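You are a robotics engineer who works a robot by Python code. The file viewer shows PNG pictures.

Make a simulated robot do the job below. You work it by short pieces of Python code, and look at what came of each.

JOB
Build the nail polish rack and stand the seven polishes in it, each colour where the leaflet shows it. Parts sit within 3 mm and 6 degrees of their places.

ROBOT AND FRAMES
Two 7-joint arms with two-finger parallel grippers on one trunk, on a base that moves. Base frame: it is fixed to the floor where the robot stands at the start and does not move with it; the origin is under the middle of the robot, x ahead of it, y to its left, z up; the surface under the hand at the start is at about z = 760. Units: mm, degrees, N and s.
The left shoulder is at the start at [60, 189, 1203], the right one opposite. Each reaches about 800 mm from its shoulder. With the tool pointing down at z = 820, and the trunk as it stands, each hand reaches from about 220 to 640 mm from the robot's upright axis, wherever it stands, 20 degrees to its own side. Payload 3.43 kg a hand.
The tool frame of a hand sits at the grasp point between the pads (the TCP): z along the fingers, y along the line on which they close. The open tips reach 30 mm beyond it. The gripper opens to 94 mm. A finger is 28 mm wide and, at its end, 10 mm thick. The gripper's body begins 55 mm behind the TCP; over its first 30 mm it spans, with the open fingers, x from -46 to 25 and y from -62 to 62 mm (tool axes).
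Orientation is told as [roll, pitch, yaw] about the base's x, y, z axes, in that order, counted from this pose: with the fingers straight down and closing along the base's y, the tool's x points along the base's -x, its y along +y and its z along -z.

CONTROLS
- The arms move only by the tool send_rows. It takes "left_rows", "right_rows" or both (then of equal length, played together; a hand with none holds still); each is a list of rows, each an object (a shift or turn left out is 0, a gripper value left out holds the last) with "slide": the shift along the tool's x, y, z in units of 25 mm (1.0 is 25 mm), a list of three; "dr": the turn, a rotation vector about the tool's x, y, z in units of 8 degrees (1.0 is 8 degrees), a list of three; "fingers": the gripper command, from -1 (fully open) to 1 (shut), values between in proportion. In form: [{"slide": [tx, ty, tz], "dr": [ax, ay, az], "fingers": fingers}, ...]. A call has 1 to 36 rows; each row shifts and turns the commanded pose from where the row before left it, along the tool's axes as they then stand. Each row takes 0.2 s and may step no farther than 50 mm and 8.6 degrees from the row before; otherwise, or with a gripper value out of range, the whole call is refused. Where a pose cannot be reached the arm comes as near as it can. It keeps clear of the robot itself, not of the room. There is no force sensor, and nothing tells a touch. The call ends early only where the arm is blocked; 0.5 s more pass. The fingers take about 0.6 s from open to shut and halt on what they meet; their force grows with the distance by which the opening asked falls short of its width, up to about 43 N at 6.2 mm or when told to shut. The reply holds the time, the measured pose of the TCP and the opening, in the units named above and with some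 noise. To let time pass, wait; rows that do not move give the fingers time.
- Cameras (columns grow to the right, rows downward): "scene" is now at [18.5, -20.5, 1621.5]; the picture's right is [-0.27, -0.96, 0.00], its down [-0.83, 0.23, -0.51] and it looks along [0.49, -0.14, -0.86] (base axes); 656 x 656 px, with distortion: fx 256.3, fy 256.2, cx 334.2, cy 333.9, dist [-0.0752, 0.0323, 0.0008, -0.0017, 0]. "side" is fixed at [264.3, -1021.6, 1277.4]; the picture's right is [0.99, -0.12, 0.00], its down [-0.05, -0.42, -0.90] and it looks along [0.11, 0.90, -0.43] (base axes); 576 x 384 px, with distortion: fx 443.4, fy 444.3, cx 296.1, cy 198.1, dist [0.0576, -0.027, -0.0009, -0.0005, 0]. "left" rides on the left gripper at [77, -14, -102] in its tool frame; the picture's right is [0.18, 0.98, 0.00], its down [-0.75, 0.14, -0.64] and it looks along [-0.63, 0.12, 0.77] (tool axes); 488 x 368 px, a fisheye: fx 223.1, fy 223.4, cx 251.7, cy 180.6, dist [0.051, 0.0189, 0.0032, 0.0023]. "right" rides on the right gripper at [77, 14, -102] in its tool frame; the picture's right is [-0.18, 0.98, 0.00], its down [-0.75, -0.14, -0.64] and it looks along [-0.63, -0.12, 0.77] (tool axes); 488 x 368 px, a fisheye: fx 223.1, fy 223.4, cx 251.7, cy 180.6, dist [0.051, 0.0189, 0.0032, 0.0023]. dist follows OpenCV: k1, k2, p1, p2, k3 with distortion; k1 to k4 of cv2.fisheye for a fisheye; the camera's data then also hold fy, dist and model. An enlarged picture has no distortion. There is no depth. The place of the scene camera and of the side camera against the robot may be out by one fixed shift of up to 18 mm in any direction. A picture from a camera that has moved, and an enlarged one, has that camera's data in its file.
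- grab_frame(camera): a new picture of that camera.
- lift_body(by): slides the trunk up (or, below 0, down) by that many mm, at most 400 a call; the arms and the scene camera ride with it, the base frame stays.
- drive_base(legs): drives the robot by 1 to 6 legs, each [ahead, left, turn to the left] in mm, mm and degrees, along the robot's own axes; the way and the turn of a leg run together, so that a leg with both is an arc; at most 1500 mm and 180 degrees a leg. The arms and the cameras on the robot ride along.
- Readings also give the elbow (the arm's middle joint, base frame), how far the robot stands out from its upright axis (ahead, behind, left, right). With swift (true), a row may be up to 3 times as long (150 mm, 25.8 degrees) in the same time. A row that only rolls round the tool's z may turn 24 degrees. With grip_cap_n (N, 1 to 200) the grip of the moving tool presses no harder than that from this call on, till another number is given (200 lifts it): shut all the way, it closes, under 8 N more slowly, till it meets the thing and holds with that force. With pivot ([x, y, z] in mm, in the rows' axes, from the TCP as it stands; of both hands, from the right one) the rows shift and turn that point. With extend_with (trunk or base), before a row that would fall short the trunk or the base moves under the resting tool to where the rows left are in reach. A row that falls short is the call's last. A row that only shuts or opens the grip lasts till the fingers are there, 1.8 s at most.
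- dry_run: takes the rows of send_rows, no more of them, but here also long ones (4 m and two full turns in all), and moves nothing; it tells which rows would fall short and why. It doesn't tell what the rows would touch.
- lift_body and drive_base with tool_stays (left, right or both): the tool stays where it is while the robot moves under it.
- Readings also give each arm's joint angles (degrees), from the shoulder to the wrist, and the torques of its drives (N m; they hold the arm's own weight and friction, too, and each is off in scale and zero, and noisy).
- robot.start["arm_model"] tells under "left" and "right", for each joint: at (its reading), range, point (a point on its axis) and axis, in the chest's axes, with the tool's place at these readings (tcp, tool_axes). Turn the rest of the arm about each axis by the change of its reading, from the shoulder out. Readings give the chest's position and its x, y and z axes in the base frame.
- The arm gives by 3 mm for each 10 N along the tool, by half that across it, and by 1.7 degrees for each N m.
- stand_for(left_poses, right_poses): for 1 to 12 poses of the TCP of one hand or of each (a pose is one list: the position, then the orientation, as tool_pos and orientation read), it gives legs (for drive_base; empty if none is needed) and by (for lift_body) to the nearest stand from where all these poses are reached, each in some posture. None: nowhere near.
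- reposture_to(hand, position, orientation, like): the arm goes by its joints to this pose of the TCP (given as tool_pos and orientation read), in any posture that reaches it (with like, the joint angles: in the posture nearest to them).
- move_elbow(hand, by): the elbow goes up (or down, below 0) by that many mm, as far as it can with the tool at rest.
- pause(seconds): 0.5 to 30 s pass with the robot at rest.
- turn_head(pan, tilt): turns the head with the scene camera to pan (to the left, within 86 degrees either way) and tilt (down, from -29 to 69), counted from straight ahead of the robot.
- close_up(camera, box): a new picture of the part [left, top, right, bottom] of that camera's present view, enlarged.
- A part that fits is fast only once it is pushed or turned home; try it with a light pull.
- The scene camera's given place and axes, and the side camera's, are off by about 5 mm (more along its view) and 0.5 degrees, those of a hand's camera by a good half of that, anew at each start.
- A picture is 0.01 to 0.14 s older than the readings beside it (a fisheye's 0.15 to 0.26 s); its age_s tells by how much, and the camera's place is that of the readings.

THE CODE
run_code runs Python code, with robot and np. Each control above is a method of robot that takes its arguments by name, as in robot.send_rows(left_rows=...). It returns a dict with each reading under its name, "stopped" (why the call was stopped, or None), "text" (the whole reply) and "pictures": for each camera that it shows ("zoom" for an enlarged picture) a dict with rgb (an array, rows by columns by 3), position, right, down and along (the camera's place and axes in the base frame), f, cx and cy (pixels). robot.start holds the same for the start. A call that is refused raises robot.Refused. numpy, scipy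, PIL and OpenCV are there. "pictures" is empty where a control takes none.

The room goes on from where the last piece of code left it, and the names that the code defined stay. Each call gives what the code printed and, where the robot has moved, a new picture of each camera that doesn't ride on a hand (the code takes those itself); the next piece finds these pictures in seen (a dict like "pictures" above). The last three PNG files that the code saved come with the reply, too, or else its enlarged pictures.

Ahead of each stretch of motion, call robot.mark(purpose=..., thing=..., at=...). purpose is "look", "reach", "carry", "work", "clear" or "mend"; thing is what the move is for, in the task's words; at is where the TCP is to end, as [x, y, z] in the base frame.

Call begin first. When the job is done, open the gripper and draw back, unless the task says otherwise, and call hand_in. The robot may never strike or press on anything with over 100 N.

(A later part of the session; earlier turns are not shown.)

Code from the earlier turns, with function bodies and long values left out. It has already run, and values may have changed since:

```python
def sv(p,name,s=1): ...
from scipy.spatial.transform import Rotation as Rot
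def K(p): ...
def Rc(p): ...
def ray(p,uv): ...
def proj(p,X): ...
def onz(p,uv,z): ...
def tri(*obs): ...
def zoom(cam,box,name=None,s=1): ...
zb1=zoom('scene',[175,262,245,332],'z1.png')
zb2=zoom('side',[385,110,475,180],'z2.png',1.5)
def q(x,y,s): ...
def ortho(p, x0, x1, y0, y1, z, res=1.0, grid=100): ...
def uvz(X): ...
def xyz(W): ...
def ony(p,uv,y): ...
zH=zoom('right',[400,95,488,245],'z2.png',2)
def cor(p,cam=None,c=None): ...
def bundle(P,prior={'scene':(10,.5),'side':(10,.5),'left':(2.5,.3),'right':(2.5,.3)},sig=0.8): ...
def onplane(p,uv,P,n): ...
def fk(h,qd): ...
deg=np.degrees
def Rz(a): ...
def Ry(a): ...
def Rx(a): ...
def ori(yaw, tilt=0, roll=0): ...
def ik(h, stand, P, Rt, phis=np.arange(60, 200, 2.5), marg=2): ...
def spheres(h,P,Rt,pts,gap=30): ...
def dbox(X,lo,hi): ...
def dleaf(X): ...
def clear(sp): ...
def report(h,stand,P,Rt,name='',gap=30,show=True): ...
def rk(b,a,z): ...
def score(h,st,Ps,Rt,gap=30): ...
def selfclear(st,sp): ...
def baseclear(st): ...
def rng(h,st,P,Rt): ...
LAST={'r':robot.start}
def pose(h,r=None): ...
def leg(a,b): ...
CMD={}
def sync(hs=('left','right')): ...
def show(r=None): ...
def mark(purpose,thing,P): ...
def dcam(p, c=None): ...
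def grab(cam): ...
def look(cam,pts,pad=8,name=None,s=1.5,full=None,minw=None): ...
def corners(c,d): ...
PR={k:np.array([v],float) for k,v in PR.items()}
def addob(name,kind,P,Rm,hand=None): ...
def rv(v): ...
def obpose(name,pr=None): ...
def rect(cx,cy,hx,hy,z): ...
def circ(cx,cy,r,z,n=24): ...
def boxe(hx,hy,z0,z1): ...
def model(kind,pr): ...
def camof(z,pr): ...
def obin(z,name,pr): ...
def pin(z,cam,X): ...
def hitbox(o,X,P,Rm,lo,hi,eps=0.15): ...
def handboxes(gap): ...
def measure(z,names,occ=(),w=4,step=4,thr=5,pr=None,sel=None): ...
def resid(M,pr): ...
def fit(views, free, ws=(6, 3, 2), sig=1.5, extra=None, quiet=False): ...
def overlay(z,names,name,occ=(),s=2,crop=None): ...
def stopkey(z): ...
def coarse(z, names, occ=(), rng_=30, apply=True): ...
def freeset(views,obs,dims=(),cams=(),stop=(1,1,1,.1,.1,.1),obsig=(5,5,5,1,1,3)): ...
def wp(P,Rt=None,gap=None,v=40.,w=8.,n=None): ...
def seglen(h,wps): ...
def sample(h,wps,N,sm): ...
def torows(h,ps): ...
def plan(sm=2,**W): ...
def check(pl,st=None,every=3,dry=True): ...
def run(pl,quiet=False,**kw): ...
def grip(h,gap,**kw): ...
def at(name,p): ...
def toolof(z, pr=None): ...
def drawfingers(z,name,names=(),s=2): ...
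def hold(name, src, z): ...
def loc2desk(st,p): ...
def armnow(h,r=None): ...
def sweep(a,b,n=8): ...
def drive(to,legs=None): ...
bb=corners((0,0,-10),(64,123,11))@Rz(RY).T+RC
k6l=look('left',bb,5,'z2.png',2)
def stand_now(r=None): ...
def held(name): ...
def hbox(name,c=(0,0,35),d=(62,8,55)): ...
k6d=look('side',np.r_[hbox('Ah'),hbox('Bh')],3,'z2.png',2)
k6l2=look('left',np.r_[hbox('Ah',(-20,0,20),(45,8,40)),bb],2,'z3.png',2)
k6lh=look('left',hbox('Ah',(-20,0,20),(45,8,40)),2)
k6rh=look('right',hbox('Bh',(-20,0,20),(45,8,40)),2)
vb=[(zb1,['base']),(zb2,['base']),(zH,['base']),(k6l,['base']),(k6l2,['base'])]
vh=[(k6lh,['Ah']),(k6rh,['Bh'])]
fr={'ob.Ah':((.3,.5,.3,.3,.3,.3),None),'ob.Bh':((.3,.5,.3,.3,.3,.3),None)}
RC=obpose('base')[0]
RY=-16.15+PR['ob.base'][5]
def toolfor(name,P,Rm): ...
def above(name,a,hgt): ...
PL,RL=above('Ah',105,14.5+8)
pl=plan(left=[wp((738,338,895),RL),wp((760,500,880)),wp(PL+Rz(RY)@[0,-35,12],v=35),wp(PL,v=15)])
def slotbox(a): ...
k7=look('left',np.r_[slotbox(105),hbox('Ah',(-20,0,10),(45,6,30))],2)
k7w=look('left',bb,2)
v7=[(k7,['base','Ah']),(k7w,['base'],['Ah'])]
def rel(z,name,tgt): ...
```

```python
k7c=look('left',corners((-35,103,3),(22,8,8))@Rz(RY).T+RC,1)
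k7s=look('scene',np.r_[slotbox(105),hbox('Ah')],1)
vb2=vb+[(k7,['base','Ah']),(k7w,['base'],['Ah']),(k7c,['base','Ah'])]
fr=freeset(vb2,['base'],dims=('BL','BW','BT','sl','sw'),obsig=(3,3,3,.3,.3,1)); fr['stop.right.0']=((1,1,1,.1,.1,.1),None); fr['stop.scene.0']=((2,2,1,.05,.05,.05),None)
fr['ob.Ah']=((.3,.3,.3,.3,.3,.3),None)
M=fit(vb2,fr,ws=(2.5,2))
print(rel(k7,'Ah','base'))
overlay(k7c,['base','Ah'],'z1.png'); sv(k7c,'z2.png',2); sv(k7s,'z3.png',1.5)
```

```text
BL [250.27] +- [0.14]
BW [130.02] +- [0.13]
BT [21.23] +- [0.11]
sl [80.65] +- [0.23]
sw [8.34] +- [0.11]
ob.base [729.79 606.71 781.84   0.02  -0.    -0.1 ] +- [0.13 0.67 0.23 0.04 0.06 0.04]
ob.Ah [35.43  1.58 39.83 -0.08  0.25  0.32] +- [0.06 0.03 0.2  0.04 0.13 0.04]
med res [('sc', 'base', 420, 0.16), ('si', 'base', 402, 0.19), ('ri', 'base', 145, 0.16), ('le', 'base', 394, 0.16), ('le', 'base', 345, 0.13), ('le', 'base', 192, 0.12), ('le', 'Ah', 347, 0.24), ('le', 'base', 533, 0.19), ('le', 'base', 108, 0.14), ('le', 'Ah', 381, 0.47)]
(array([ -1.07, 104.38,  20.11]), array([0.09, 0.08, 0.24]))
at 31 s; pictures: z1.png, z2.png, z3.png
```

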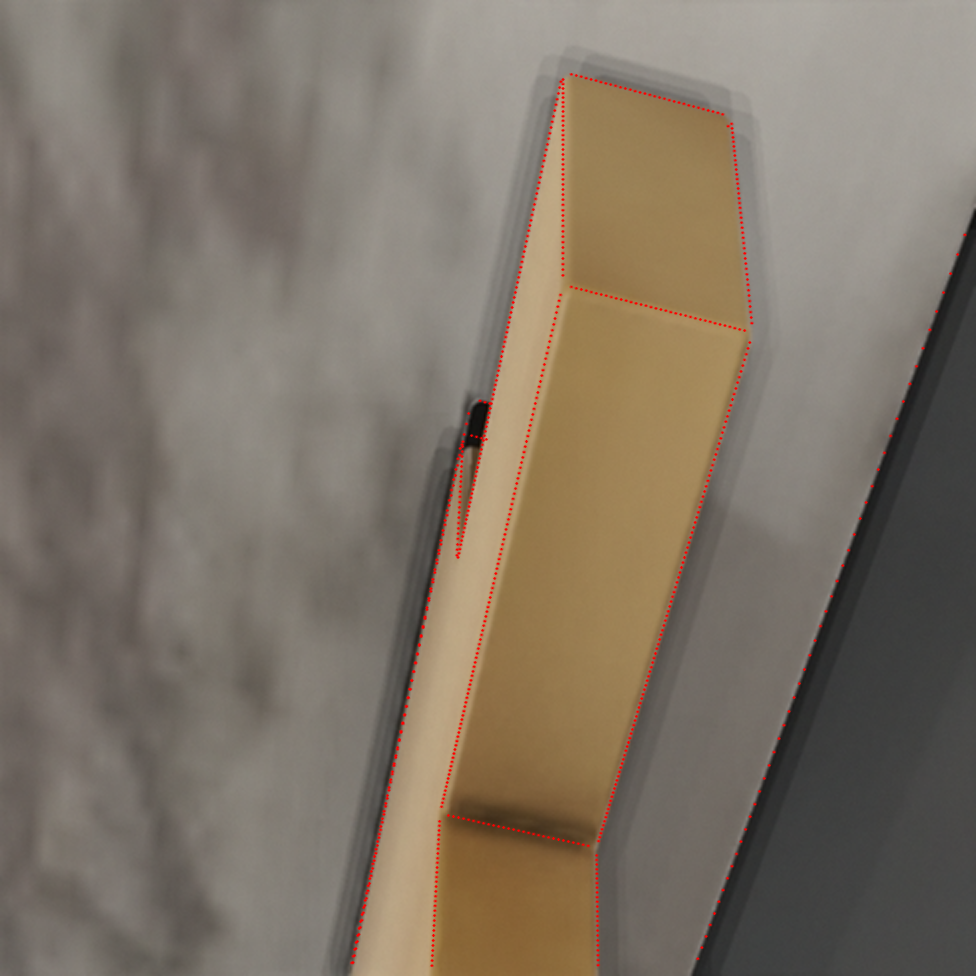

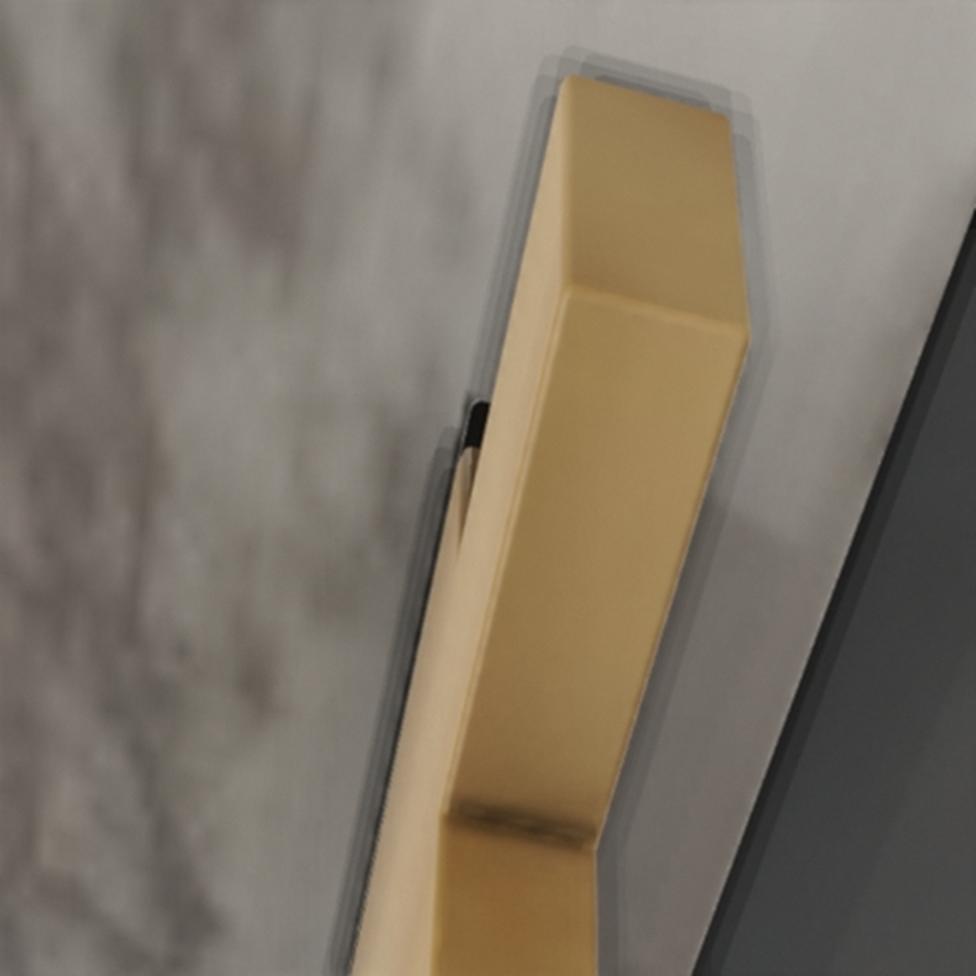

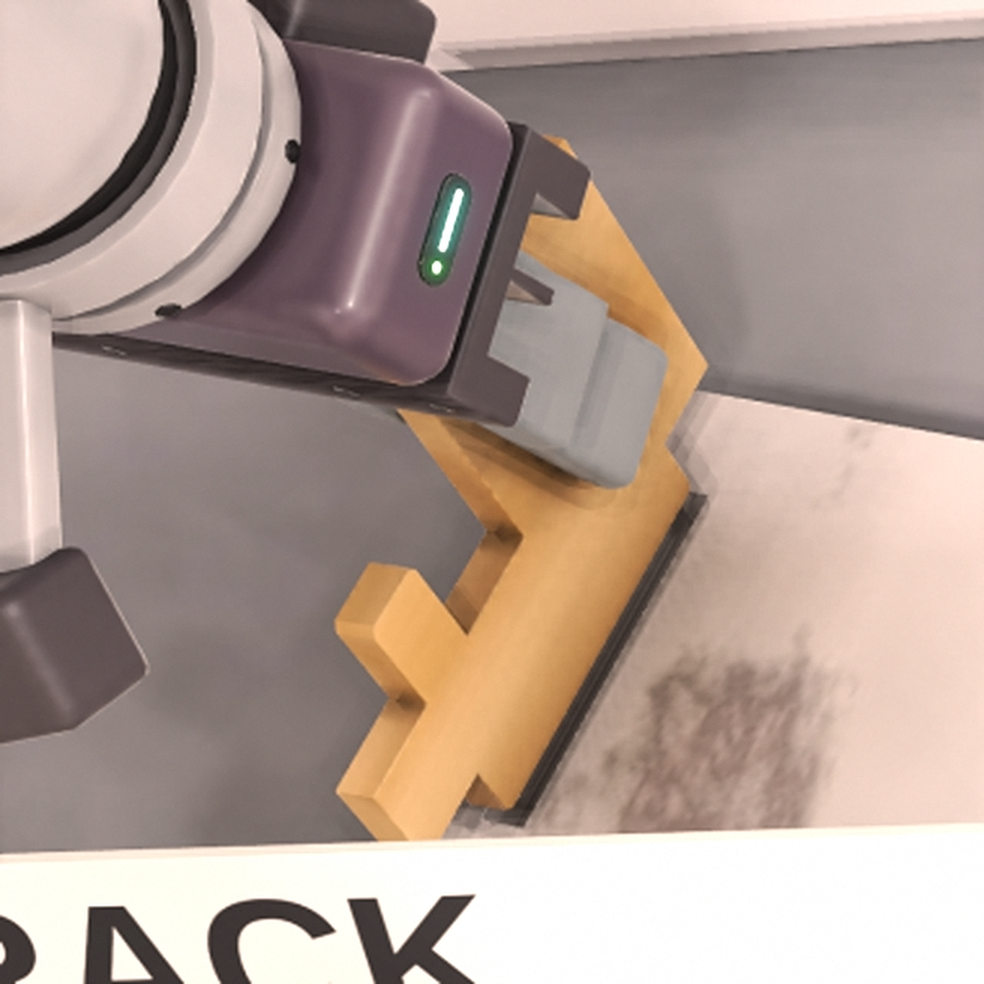

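```python
def shifted(h,name,d,rot=(0,0,0),base=None):
    # command that moves the held part by d and turns it by rot (rack axes) about its own origin
    P,Rt=base or CMD[h]; p=obpose(name)[0]; o=P+Rt@p; Rb=Rz(RY); R1=Rb@rv(rot)@Rb.T@Rt
    return o+Rb@np.array(d,float)-R1@p,R1
RC=obpose('base')[0]; RY=-16.15+PR['ob.base'][5]
P1,R1=shifted('left','Ah',(1.0,0.66,-3),(-0.08,0,-0.17)); P2=P1-[0,0,8.5]
mark('carry','left side panel',P2)
run(plan(sm=1,left=[wp(P1,R1,n=2),wp(P2,v=2.5)]))
def locate(h,name,pts,tgt=('base',),occ=(),refit=True,sigs=(.3,.3,.5,.3,.5,.3),rng_=12,wide=None):
    z=look(h,pts,2); zw=look(h,bb if wide is None else wide,2); coarse(zw,list(tgt),[name]+list(occ),rng_=rng_)
    vs=[(z,list(tgt)+[name],occ),(zw,list(tgt),[name]+list(occ))]
    fit([(z,list(tgt),[name]+list(occ)),vs[1]],{stopkey(z):((3,3,3,.3,.3,.3),0)},ws=(5,3),quiet=True)
    fr={stopkey(z):((3,3,3,.3,.3,.3),0)}
    if refit: fr['ob.'+name]=(sigs,None)
    fit(vs,fr,ws=(4,2.5,2)); print('rel',rel(z,name,tgt[0])); return z,zw
k8,k8w=locate('left','Ah',np.r_[slotbox(105),hbox('Ah',(-20,0,10),(45,6,30))])
k8s=look('scene',np.r_[slotbox(105),hbox('Ah')],1,'z2.png'); overlay(k8,['base','Ah'],'z1.png')
```

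```text
t 32.6 stopped None stand [ 197.5  331.    11.6 -114.7]
  left [778.2 700.4 841.4] gap 11.5 j [9.7, 64.2, 1.5, 66.4, 21.8, 33.4, -54.1] phi 132.1  err [-0.3  0.4 -1.6] rot [ 0.08 -0.16  0.2 ]
  right [671.7  62.2 938. ] gap 11.2 j [25.7, 20.7, 13.1, 113.2, -0.7, 22.6, 2.8] phi 147.0  err [-0.   0.3  0.1] rot [0. 0. 0.]
["left joints allow a turn about the tool's z of: [120.0, -220.0]"]
ob.Ah [35.46  1.58 39.8  -0.07  0.33  0.34] +- [0.12 0.08 0.32 0.11 0.24 0.07]
med res [('le', 'base', 177, 0.13), ('le', 'Ah', 278, 0.27), ('le', 'base', 515, 0.18)]
rel (array([ -0.22, 104.66,   8.85]), array([0.21, 0.24, 0.15]))
at 33 s; pictures: scene, side, z2.png, z1.png
```

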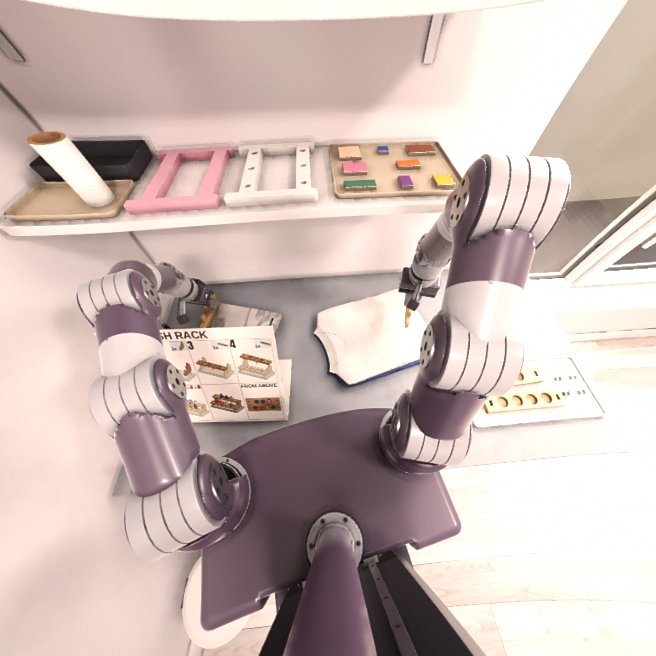

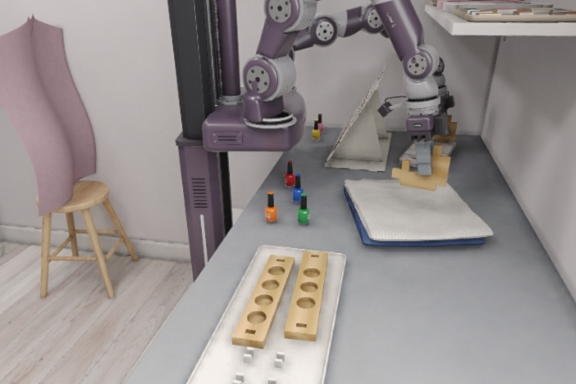

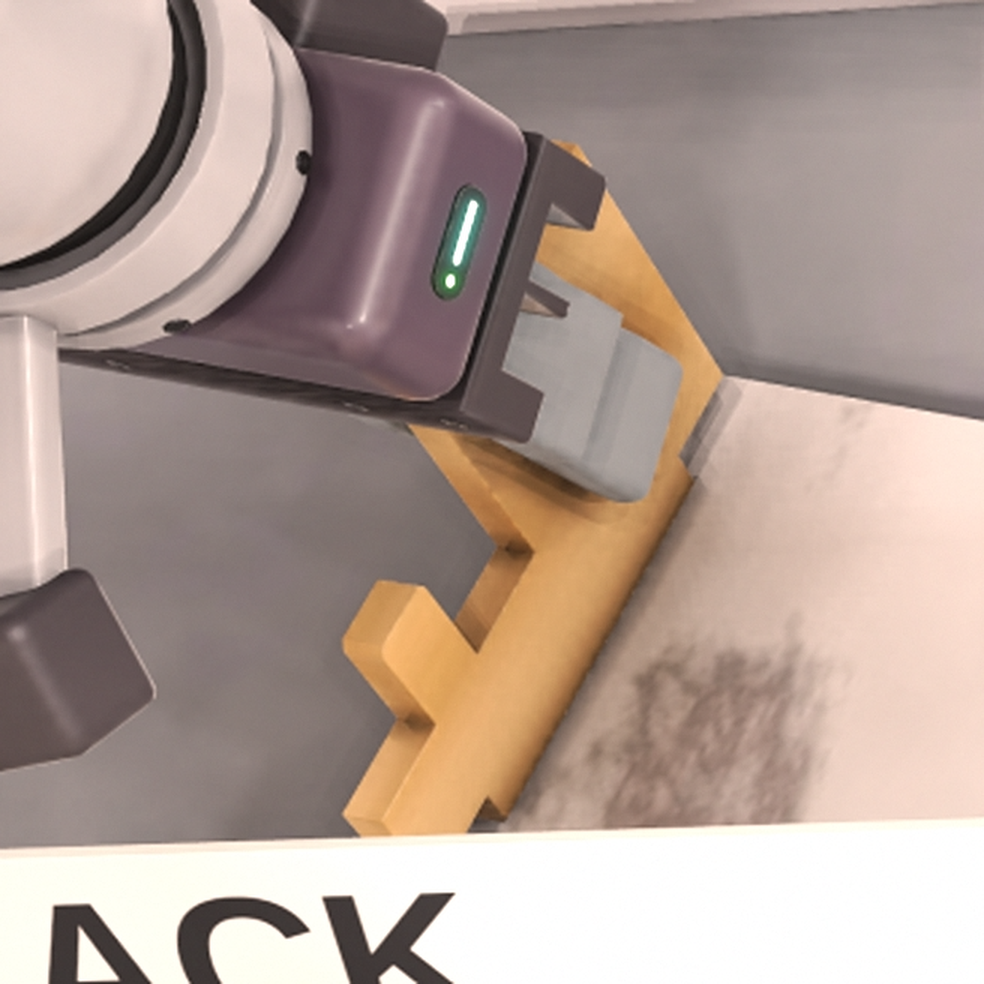

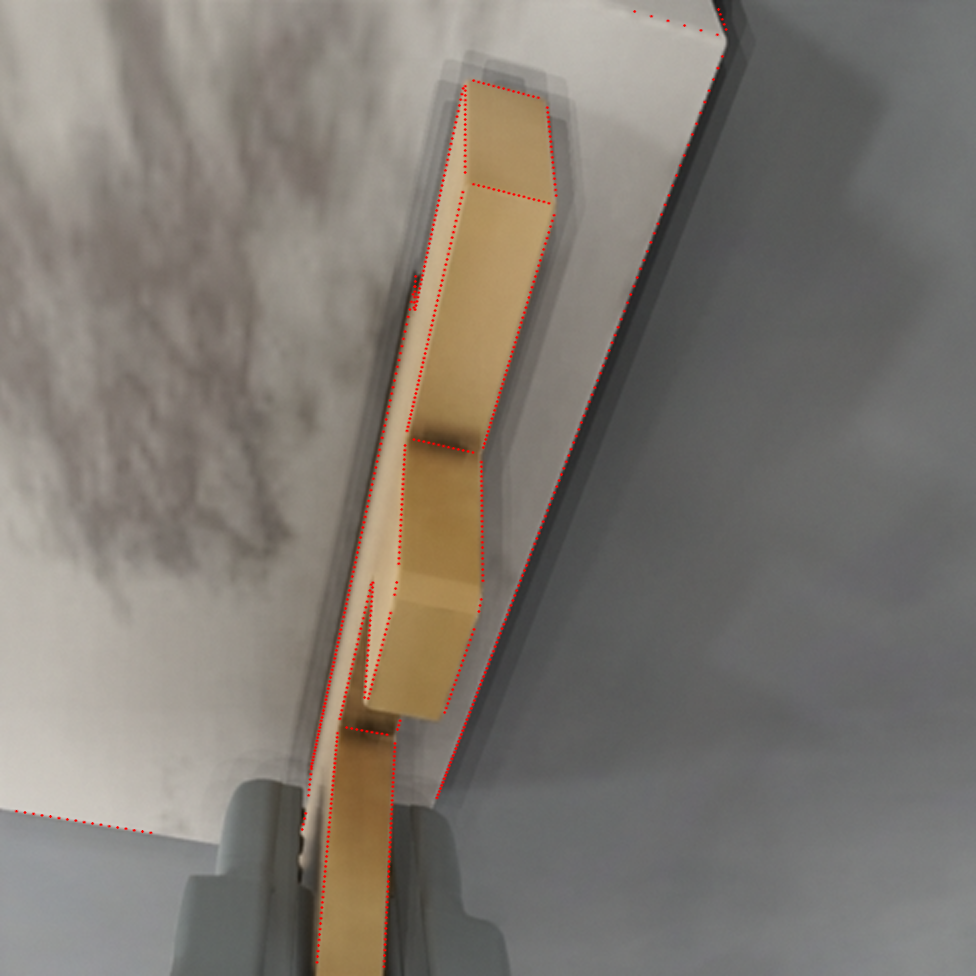

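```python
Pseat=CMD['left'][0]+Rz(RY)@[0.15,0.25,-8.85]
mark('work','left side panel',Pseat)
run(plan(sm=1,left=[wp(Pseat,v=3),wp(Pseat-[0,0,6],v=2)]))
print(LAST['r']['left_joint torques'])
k9,k9w=locate('left','Ah',np.r_[slotbox(105),hbox('Ah',(-20,0,10),(45,6,30))],rng_=20)
k9s=look('scene',np.r_[slotbox(105),hbox('Ah')],1,'z2.png'); overlay(k9,['base','Ah'],'z1.png')
```

```text
t 34.1 stopped None stand [ 195.8  329.9   11.6 -114.2]
  left [777.8 700.7 834.4] gap 11.5 j [9.8, 65.8, 1.6, 64.9, 22.4, 33.5, -54.8] phi 132.3  err [-0.8  0.5  6.3] rot [-0.1  -0.1   0.04]
  right [670.   61.8 938.6] gap 11.2 j [25.6, 21.0, 13.1, 113.0, -0.8, 22.7, 3.0] phi 147.1  err [-1.8 -0.1  0.7] rot [ 0.09 -0.03  0.02]
["left joints allow a turn about the tool's z of: [120.0, -220.0]"]
[-1.88, -15.14, -4.65, -3.2, 0.31, -0.19, -0.09]
ob.Ah [35.35  1.64 39.97 -0.09  0.26  0.4 ] +- [0.11 0.08 0.31 0.1  0.24 0.07]
med res [('le', 'base', 183, 0.08), ('le', 'Ah', 284, 0.2), ('le', 'base', 501, 0.15)]
rel (array([ -0.04, 104.77,   1.47]), array([-0.05, -0.08,  0.01]))
at 34 s; pictures: scene, side, z2.png, z1.png
```

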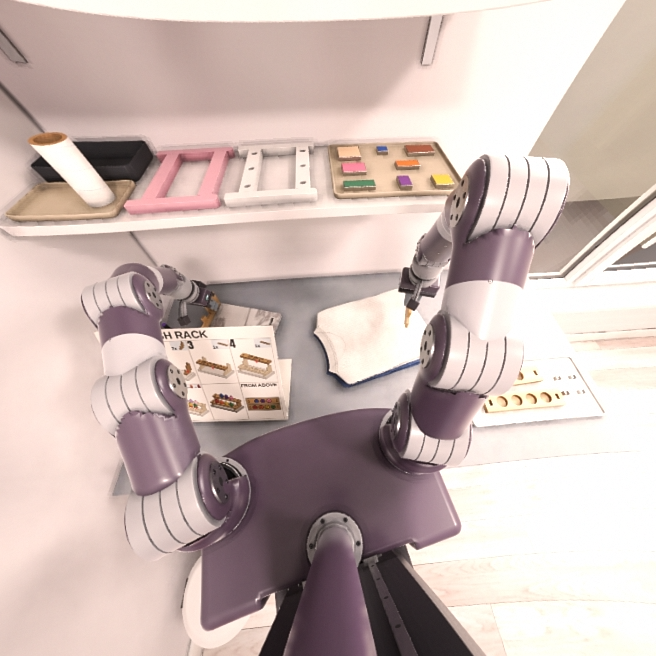

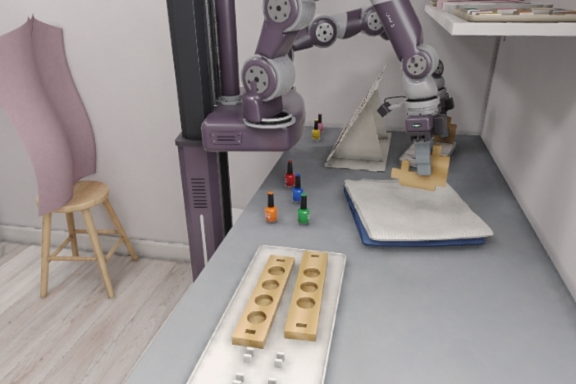

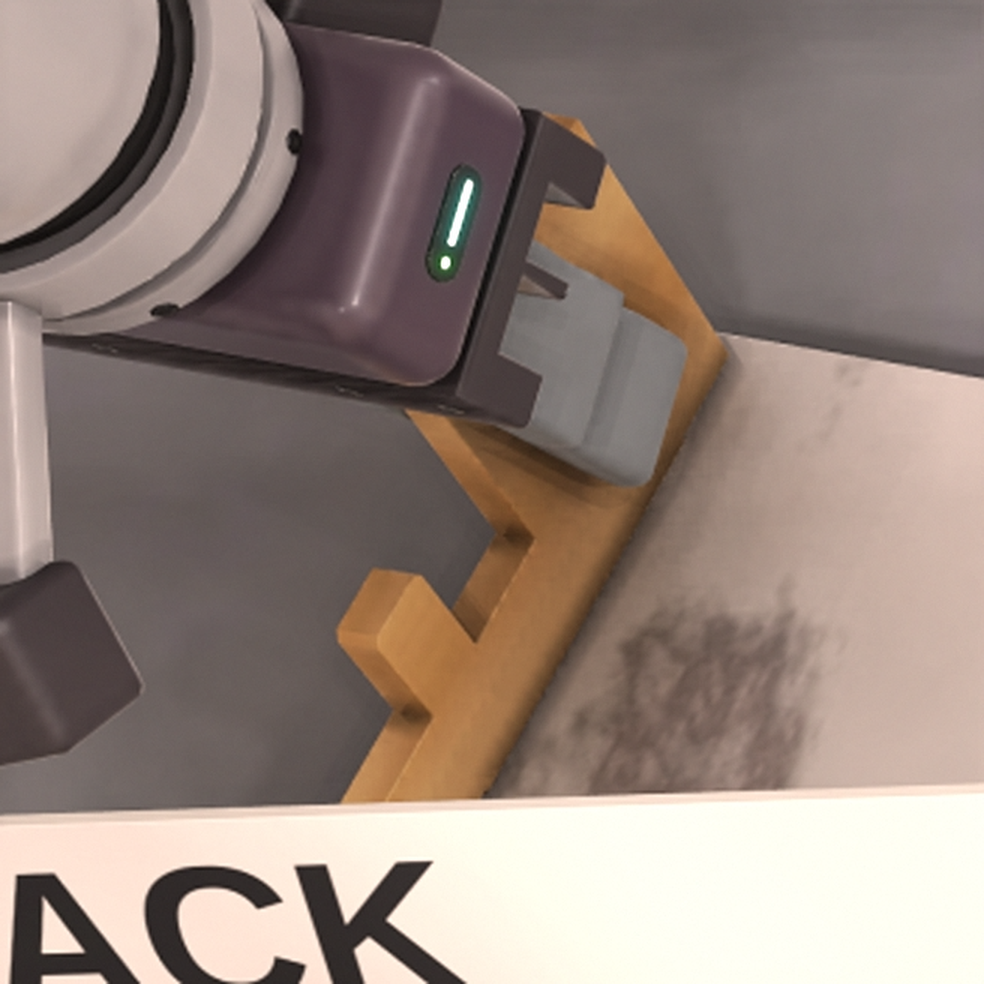

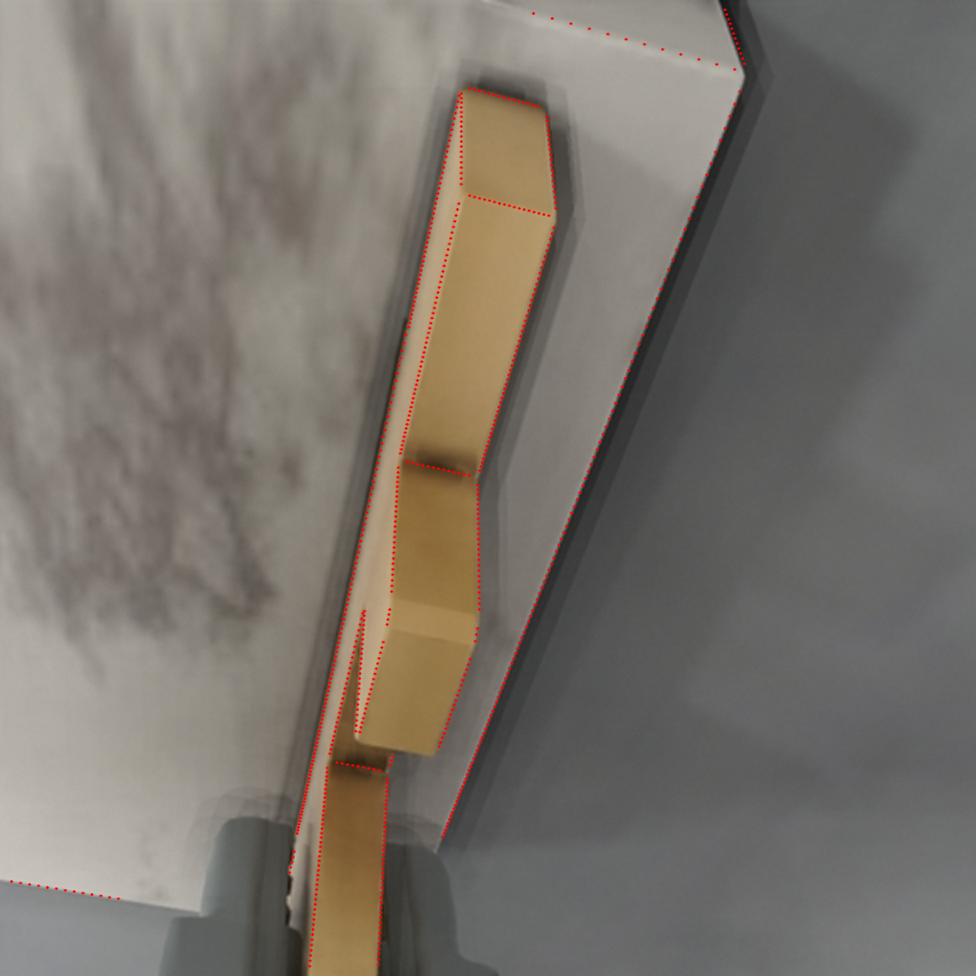

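```python
a_=look('scene',[rk(50,105,0)],9,'z1.png',1.5)
b_=look('side',[rk(45,105,10)],18,'z2.png',2)
c_=look('left',corners((-50,103,3),(16,8,6))@Rz(RY).T+RC,1,'z3.png',2)
```

```text
at 34 s; pictures: z1.png, z2.png, z3.png
```

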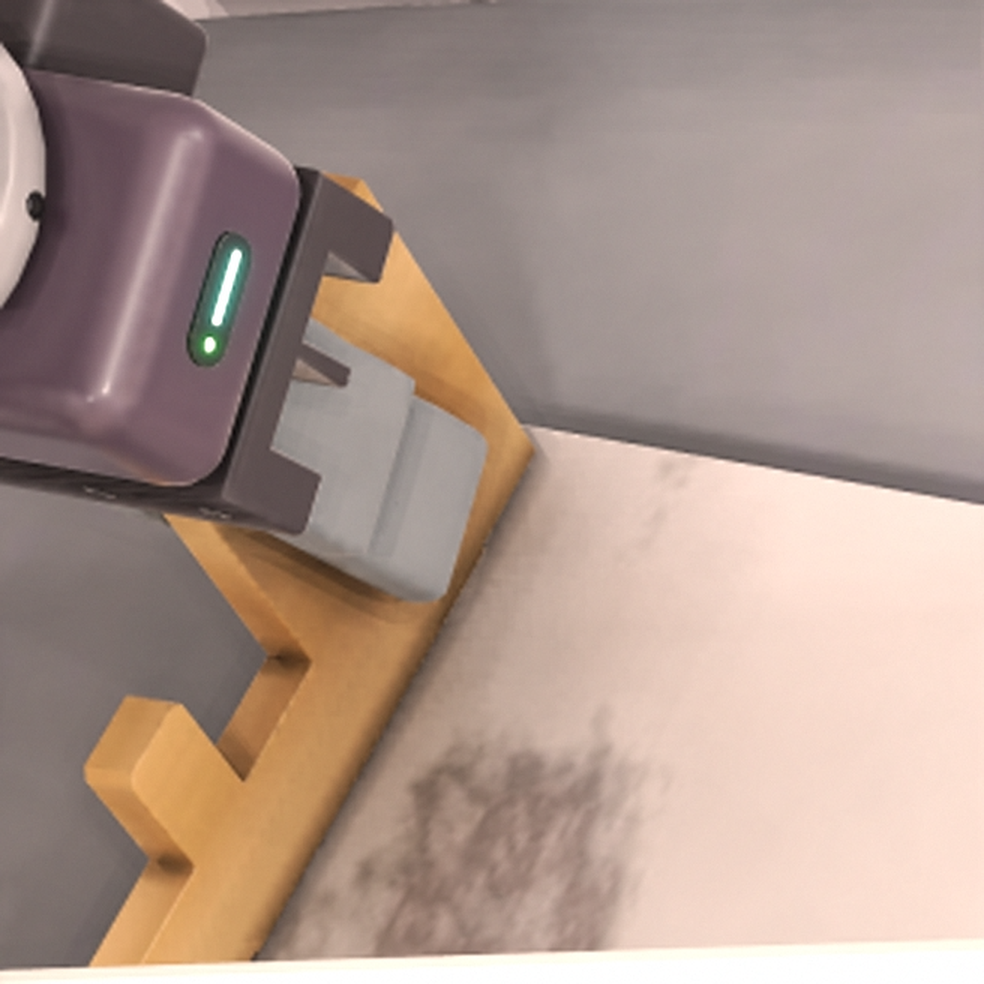

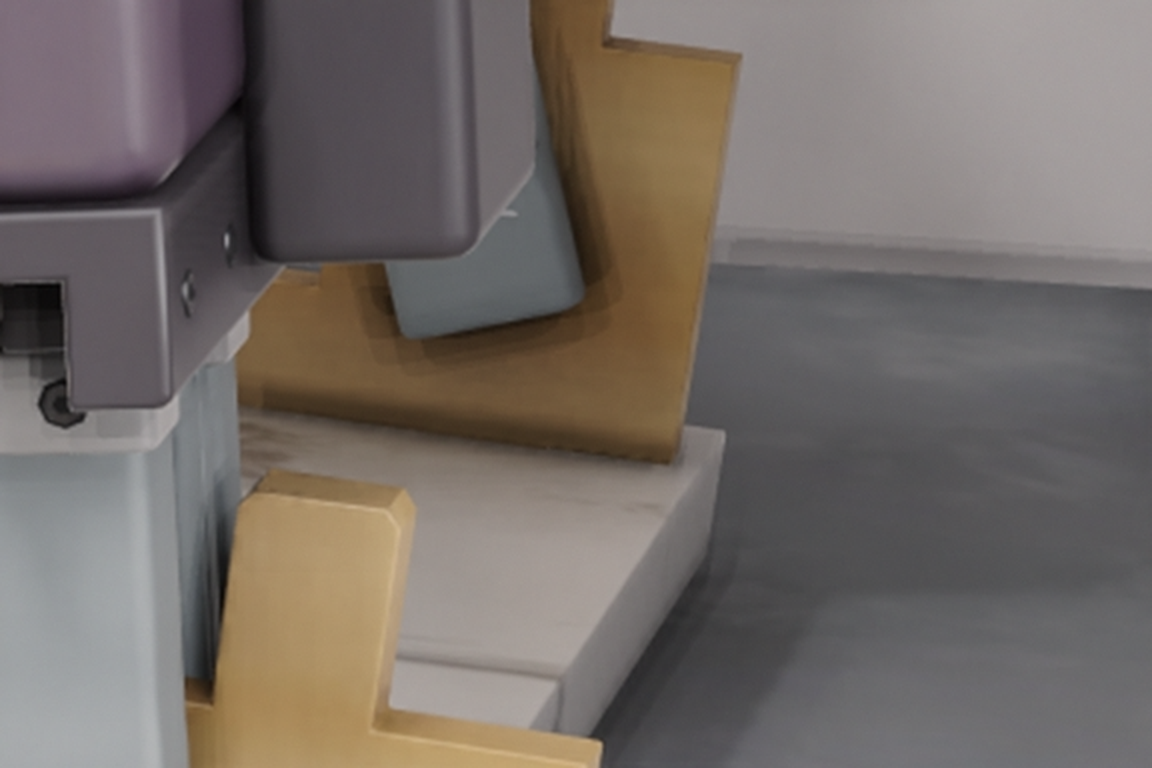

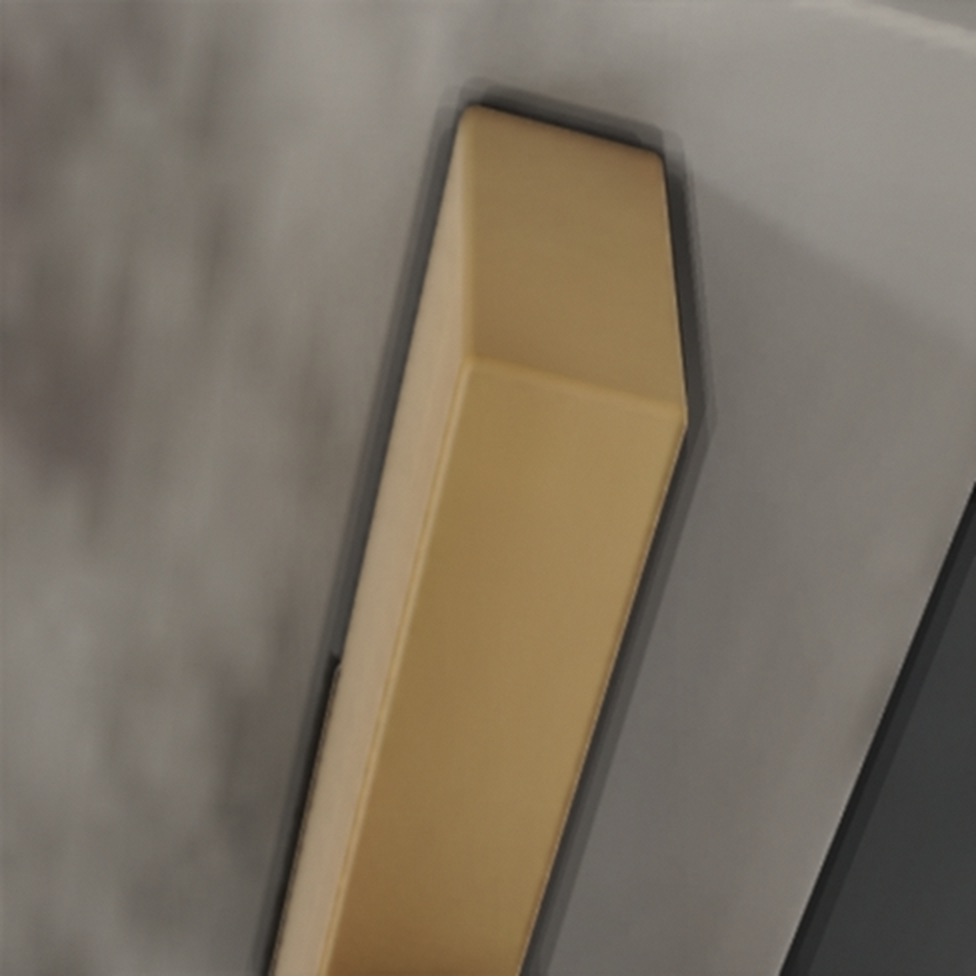

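```python
mark('work','left side panel',Pseat+[0,0,3.5])
run(plan(sm=1,left=[wp(Pseat+[0,0,3.5],v=4)]))
print(LAST['r']['left_joint torques'])
k10,k10w=locate('left','Ah',np.r_[slotbox(105),hbox('Ah',(-20,0,10),(45,6,30))],rng_=20)
b_=look('side',[rk(45,105,10)],18,'z2.png',2)
```

```text
t 35.3 stopped None stand [ 198.1  331.1   11.6 -114.1]
  left [777.2 699.7 835.9] gap 11.5 j [9.7, 64.9, 1.8, 65.7, 22.2, 33.4, -54.6] phi 132.4  err [-1.5 -0.4 -1.7] rot [-0.04  0.09 -0.06]
  right [670.7  62.7 939.7] gap 11.2 j [25.7, 20.7, 13.1, 113.3, -0.7, 22.7, 2.8] phi 147.1  err [-1.   0.9  1.8] rot [0. 0. 0.]
["left joints allow a turn about the tool's z of: [120.0, -220.0]"]
[-0.66, -27.37, -10.62, -5.63, 0.75, 0.01, -0.07]
ob.Ah [35.38  1.62 39.95 -0.08  0.22  0.41] +- [0.12 0.08 0.32 0.11 0.23 0.07]
med res [('le', 'base', 177, 0.07), ('le', 'Ah', 275, 0.23), ('le', 'base', 508, 0.15)]
rel (array([ -0.06, 104.72,   1.78]), array([-0.08,  0.1 , -0.04]))
at 35 s; pictures: scene, side, z2.png
```

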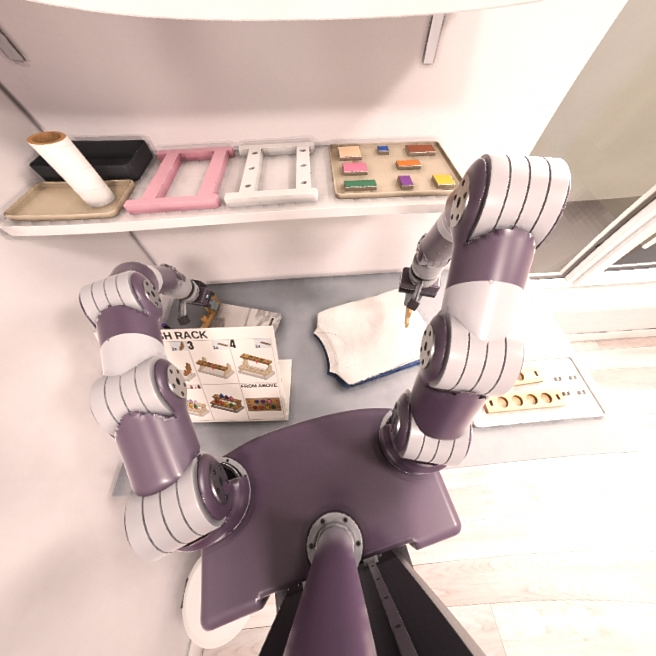

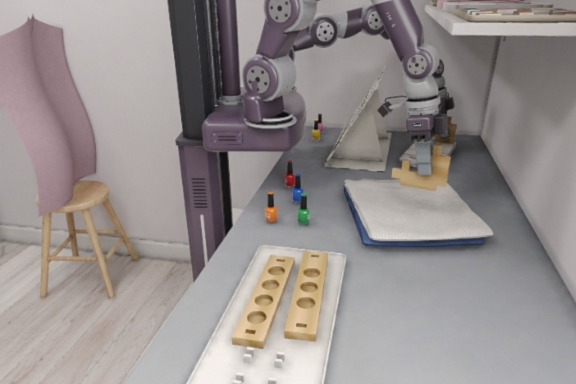

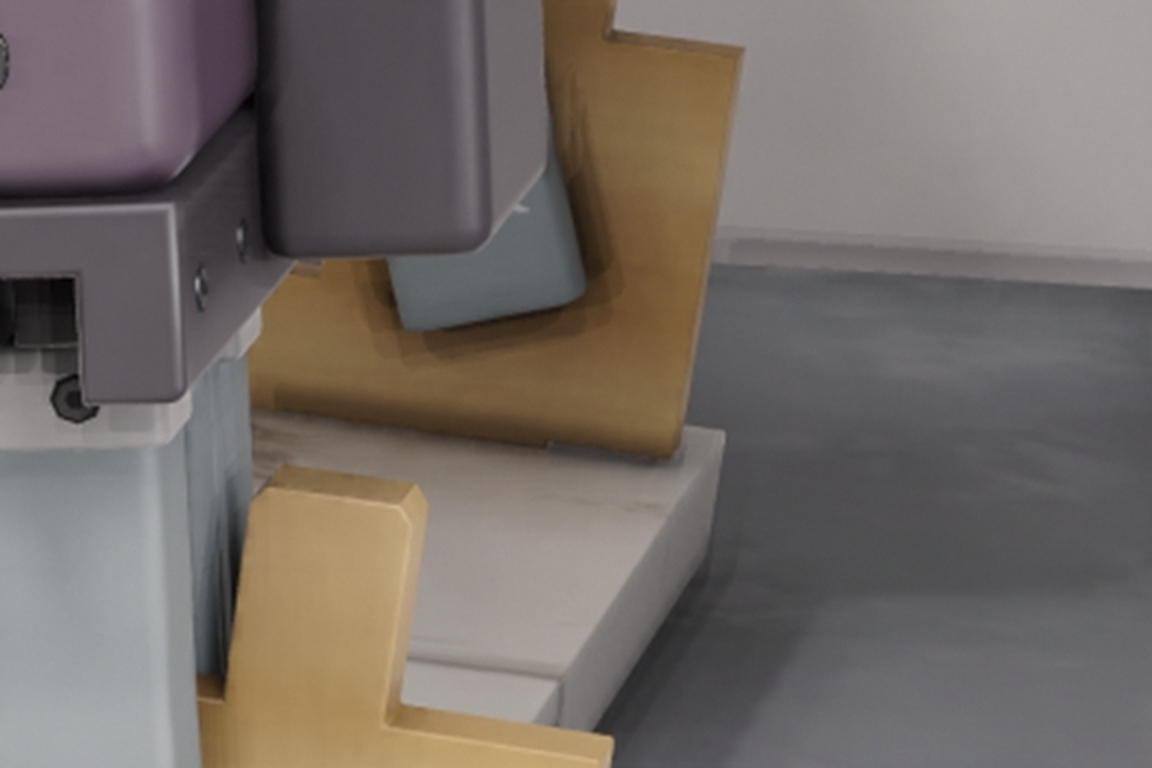

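```python
print(k9['age_s'],k10['age_s'])
k11,k11w=locate('left','Ah',np.r_[slotbox(105),hbox('Ah',(-20,0,10),(45,6,30))],rng_=20)
print(k11['position'],k10['position'],k9['position'],k8['position'],k7['position'])
for z_ in (k7,k8,k9,k10,k11): print(z_['t'],rel(z_,'Ah','base'))
b2_=look('side',[rk(45,105,10)],18,'z2.png',2)
print(np.abs(b2_['rgb'].astype(float)-b_['rgb']).mean())
```

```text
0.212 0.233
ob.Ah [35.38  1.62 39.95 -0.08  0.22  0.41] +- [0.12 0.08 0.31 0.11 0.23 0.07]
med res [('le', 'base', 177, 0.07), ('le', 'Ah', 278, 0.22), ('le', 'base', 508, 0.15)]
rel (array([ -0.06, 104.72,   1.78]), array([-0.08,  0.1 , -0.05]))
[866.4 460.7 905.8] [866.4 460.7 905.8] [865.4 462.7 903.6] [864.7 461.7 910.9] [864.7 462.7 922.5]
30.9 (array([ -0.99, 104.42,  20.02]), array([0.13, 0.04, 0.15]))
32.6 (array([ -0.09, 104.7 ,   8.73]), array([0.25, 0.12, 0.09]))
34.1 (array([ -0.07, 104.75,   1.47]), array([-0.05, -0.13, -0.01]))
35.3 (array([ -0.06, 104.72,   1.78]), array([-0.08,  0.1 , -0.05]))
35.3 (array([ -0.06, 104.72,   1.78]), array([-0.08,  0.1 , -0.05]))
0.8005009403935185
at 35 s; pictures: z2.png
```

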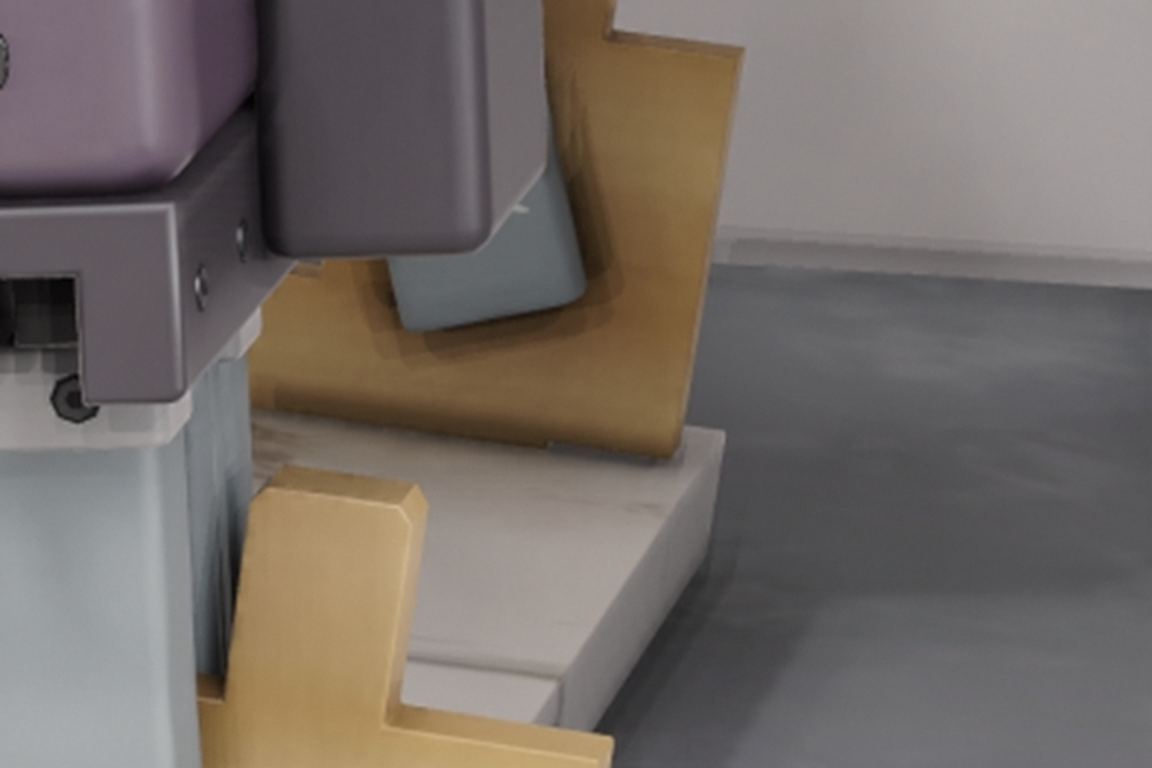

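```python
def settle(s=0.5):
    LAST['r']=robot.pause(seconds=s); return LAST['r']
settle(); show(); print(LAST['r']['left_joint torques'])
k11,k11w=locate('left','Ah',np.r_[slotbox(105),hbox('Ah',(-20,0,10),(45,6,30))],rng_=20)
b3_=look('side',[rk(45,105,10)],18,'z2.png',2)
```

```text
t 35.8 stopped None stand [ 198.1  331.    11.6 -114. ]
  left [777.2 699.7 836.2] gap 11.5 j [9.7, 64.9, 1.8, 65.7, 22.2, 33.4, -54.6] phi 132.4  err [-1.5 -0.4 -1.4] rot [-0.04  0.09 -0.06]
  right [670.6  62.7 939.7] gap 11.2 j [25.7, 20.7, 13.1, 113.3, -0.6, 22.6, 2.8] phi 147.1  err [-1.1  0.9  1.8] rot [0. 0. 0.]
[-0.72, -26.78, -10.75, -5.89, 0.71, 0.04, -0.06]
ob.Ah [35.42  1.62 39.91 -0.07  0.26  0.43] +- [0.11 0.08 0.32 0.11 0.23 0.07]
med res [('le', 'base', 177, 0.08), ('le', 'Ah', 282, 0.23), ('le', 'base', 504, 0.15)]
rel (array([ -0.1 , 104.66,   3.17]), array([-0.04,  0.11, -0.08]))
at 36 s; pictures: scene, side, z2.png
```

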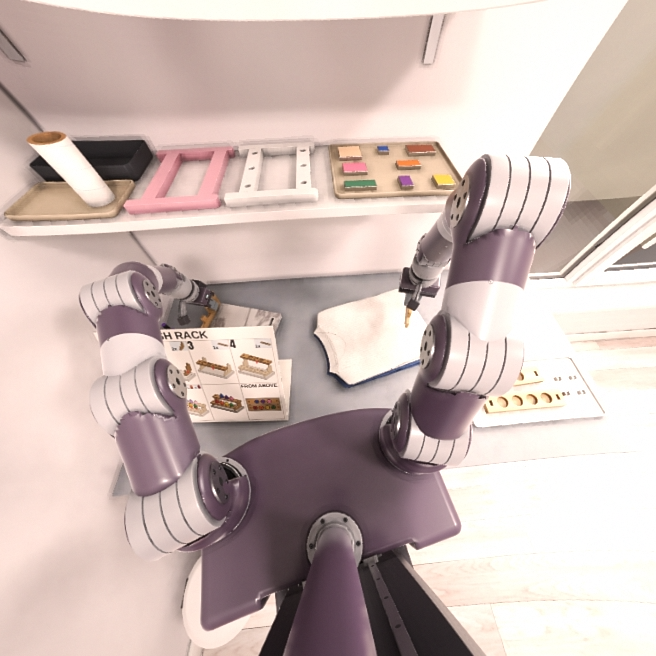

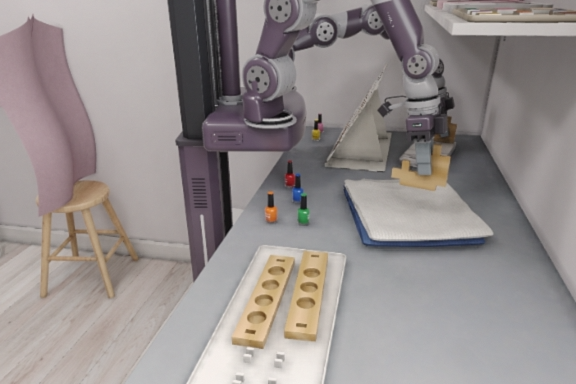

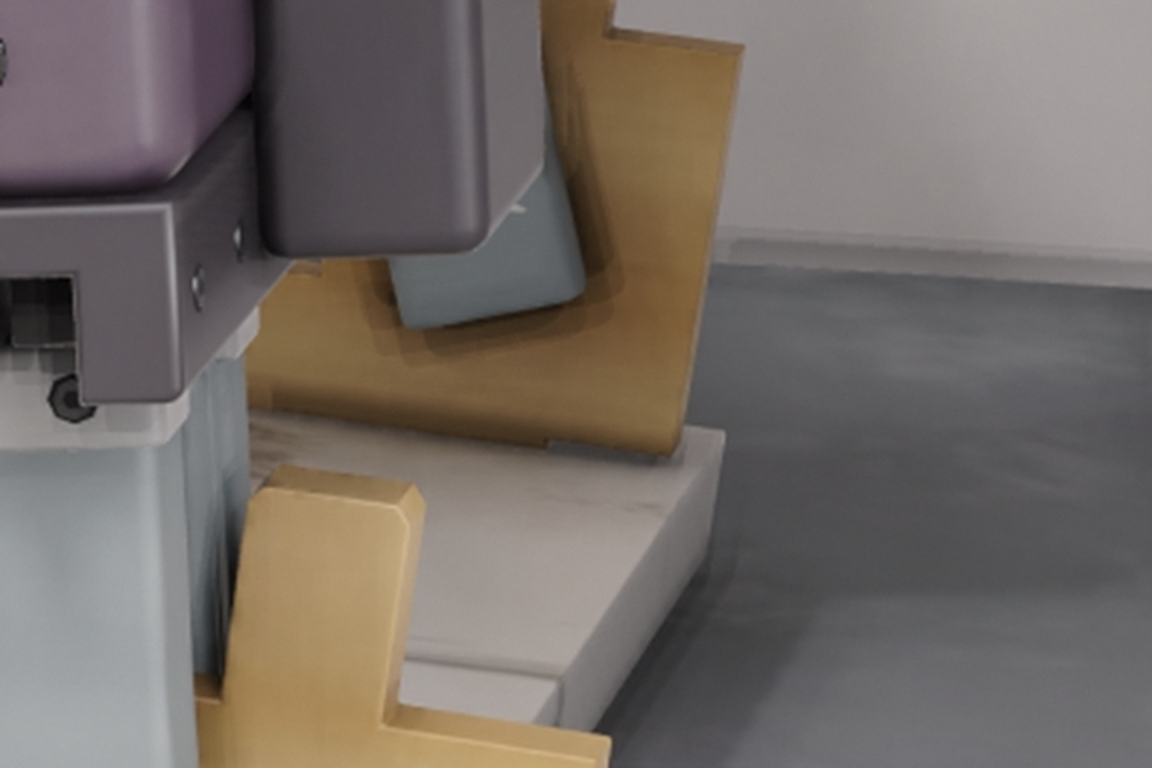

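```python
Phome=Pseat+[0,0,1.5]
mark('work','left side panel',Phome)
run(plan(sm=1,left=[wp(Phome-[0,0,11],v=3.5)])); settle(); show(); print(LAST['r']['left_joint torques'])
k12,k12w=locate('left','Ah',np.r_[slotbox(105),hbox('Ah',(-20,0,10),(45,6,30))],rng_=20)
b4_=look('side',[rk(45,105,10)],18,'z1.png',2)
run(plan(sm=1,left=[wp(Phome+[0,0,1.8],v=4)])); settle(); show(); print(LAST['r']['left_joint torques'])
k13,k13w=locate('left','Ah',np.r_[slotbox(105),hbox('Ah',(-20,0,10),(45,6,30))],rng_=20)
b5_=look('side',[rk(45,105,10)],18,'z2.png',2)
```

```text
t 36.9 stopped None stand [ 194.4  329.5   11.6 -113.4]
  left [779.7 699.4 834.3] gap 11.5 j [9.9, 65.9, 1.7, 64.6, 22.4, 33.6, -54.7] phi 132.2  err [ 1.  -0.8  9.7] rot [-0.15 -0.3  -0.07]
  right [669.7  62.7 937.5] gap 11.2 j [25.6, 21.0, 13.1, 113.0, -0.8, 22.7, 3.0] phi 147.1  err [-2.1  0.9 -0.4] rot [ 0.09 -0.03  0.02]
["left joints allow a turn about the tool's z of: [110.0, -220.0]"]
t 37.4 stopped None stand [ 194.4  329.4   11.6 -113.6]
  left [779.7 699.4 834.3] gap 11.5 j [9.9, 65.9, 1.7, 64.6, 22.4, 33.6, -54.7] phi 132.2  err [ 1.  -0.8  9.7] rot [-0.15 -0.3  -0.07]
  right [669.7  62.7 937.6] gap 11.2 j [25.6, 21.0, 13.1, 113.0, -0.8, 22.7, 3.0] phi 147.1  err [-2.1  0.9 -0.3] rot [ 0.09 -0.03  0.02]
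[0.4, -13.48, -3.86, -2.65, -0.14, -0.21, -0.13]
ob.Ah [35.36  1.57 40.02 -0.03  0.25  0.37] +- [0.11 0.08 0.3  0.11 0.24 0.07]
med res [('le', 'base', 187, 0.07), ('le', 'Ah', 280, 0.23), ('le', 'base', 507, 0.13)]
rel (array([ -0.  , 104.78,   1.39]), array([-0.02, -0.12,  0.02]))
t 38.7 stopped None stand [ 197.5  331.4   11.6 -114.9]
  left [778.5 700.7 837.1] gap 11.5 j [9.8, 64.8, 2.0, 65.6, 22.2, 33.4, -54.6] phi 132.4  err [-0.2  0.5 -0.3] rot [-0.07 -0.01 -0.16]
  right [671.2  64.3 940. ] gap 11.2 j [25.7, 20.7, 13.1, 113.3, -0.7, 22.7, 2.8] phi 147.1  err [-0.5  2.5  2.1] rot [0. 0. 0.]
["left joints allow a turn about the tool's z of: [120.0, -220.0]"]
t 39.2 stopped None stand [ 197.5  331.2   11.6 -114.8]
  left [778.5 700.8 837.1] gap 11.5 j [9.8, 64.9, 1.9, 65.4, 22.3, 33.6, -54.7] phi 132.2  err [-0.2  0.7 -0.3] rot [-0.16  0.02  0.  ]
  right [671.1  64.1 939.9] gap 11.2 j [25.7, 20.7, 13.1, 113.3, -0.7, 22.6, 2.8] phi 147.1  err [-0.7  2.3  2. ] rot [0. 0. 0.]
[0.29, -26.03, -10.56, -5.78, 0.44, -0.09, -0.09]
ob.Ah [35.44  1.57 39.89 -0.04  0.33  0.39] +- [0.12 0.08 0.32 0.11 0.24 0.07]
med res [('le', 'base', 180, 0.07), ('le', 'Ah', 277, 0.23), ('le', 'base', 508, 0.15)]
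rel (array([ -0.11, 104.7 ,   3.48]), array([-0.12,  0.14, -0.05]))
at 39 s; pictures: scene, side, z1.png, z2.png
```

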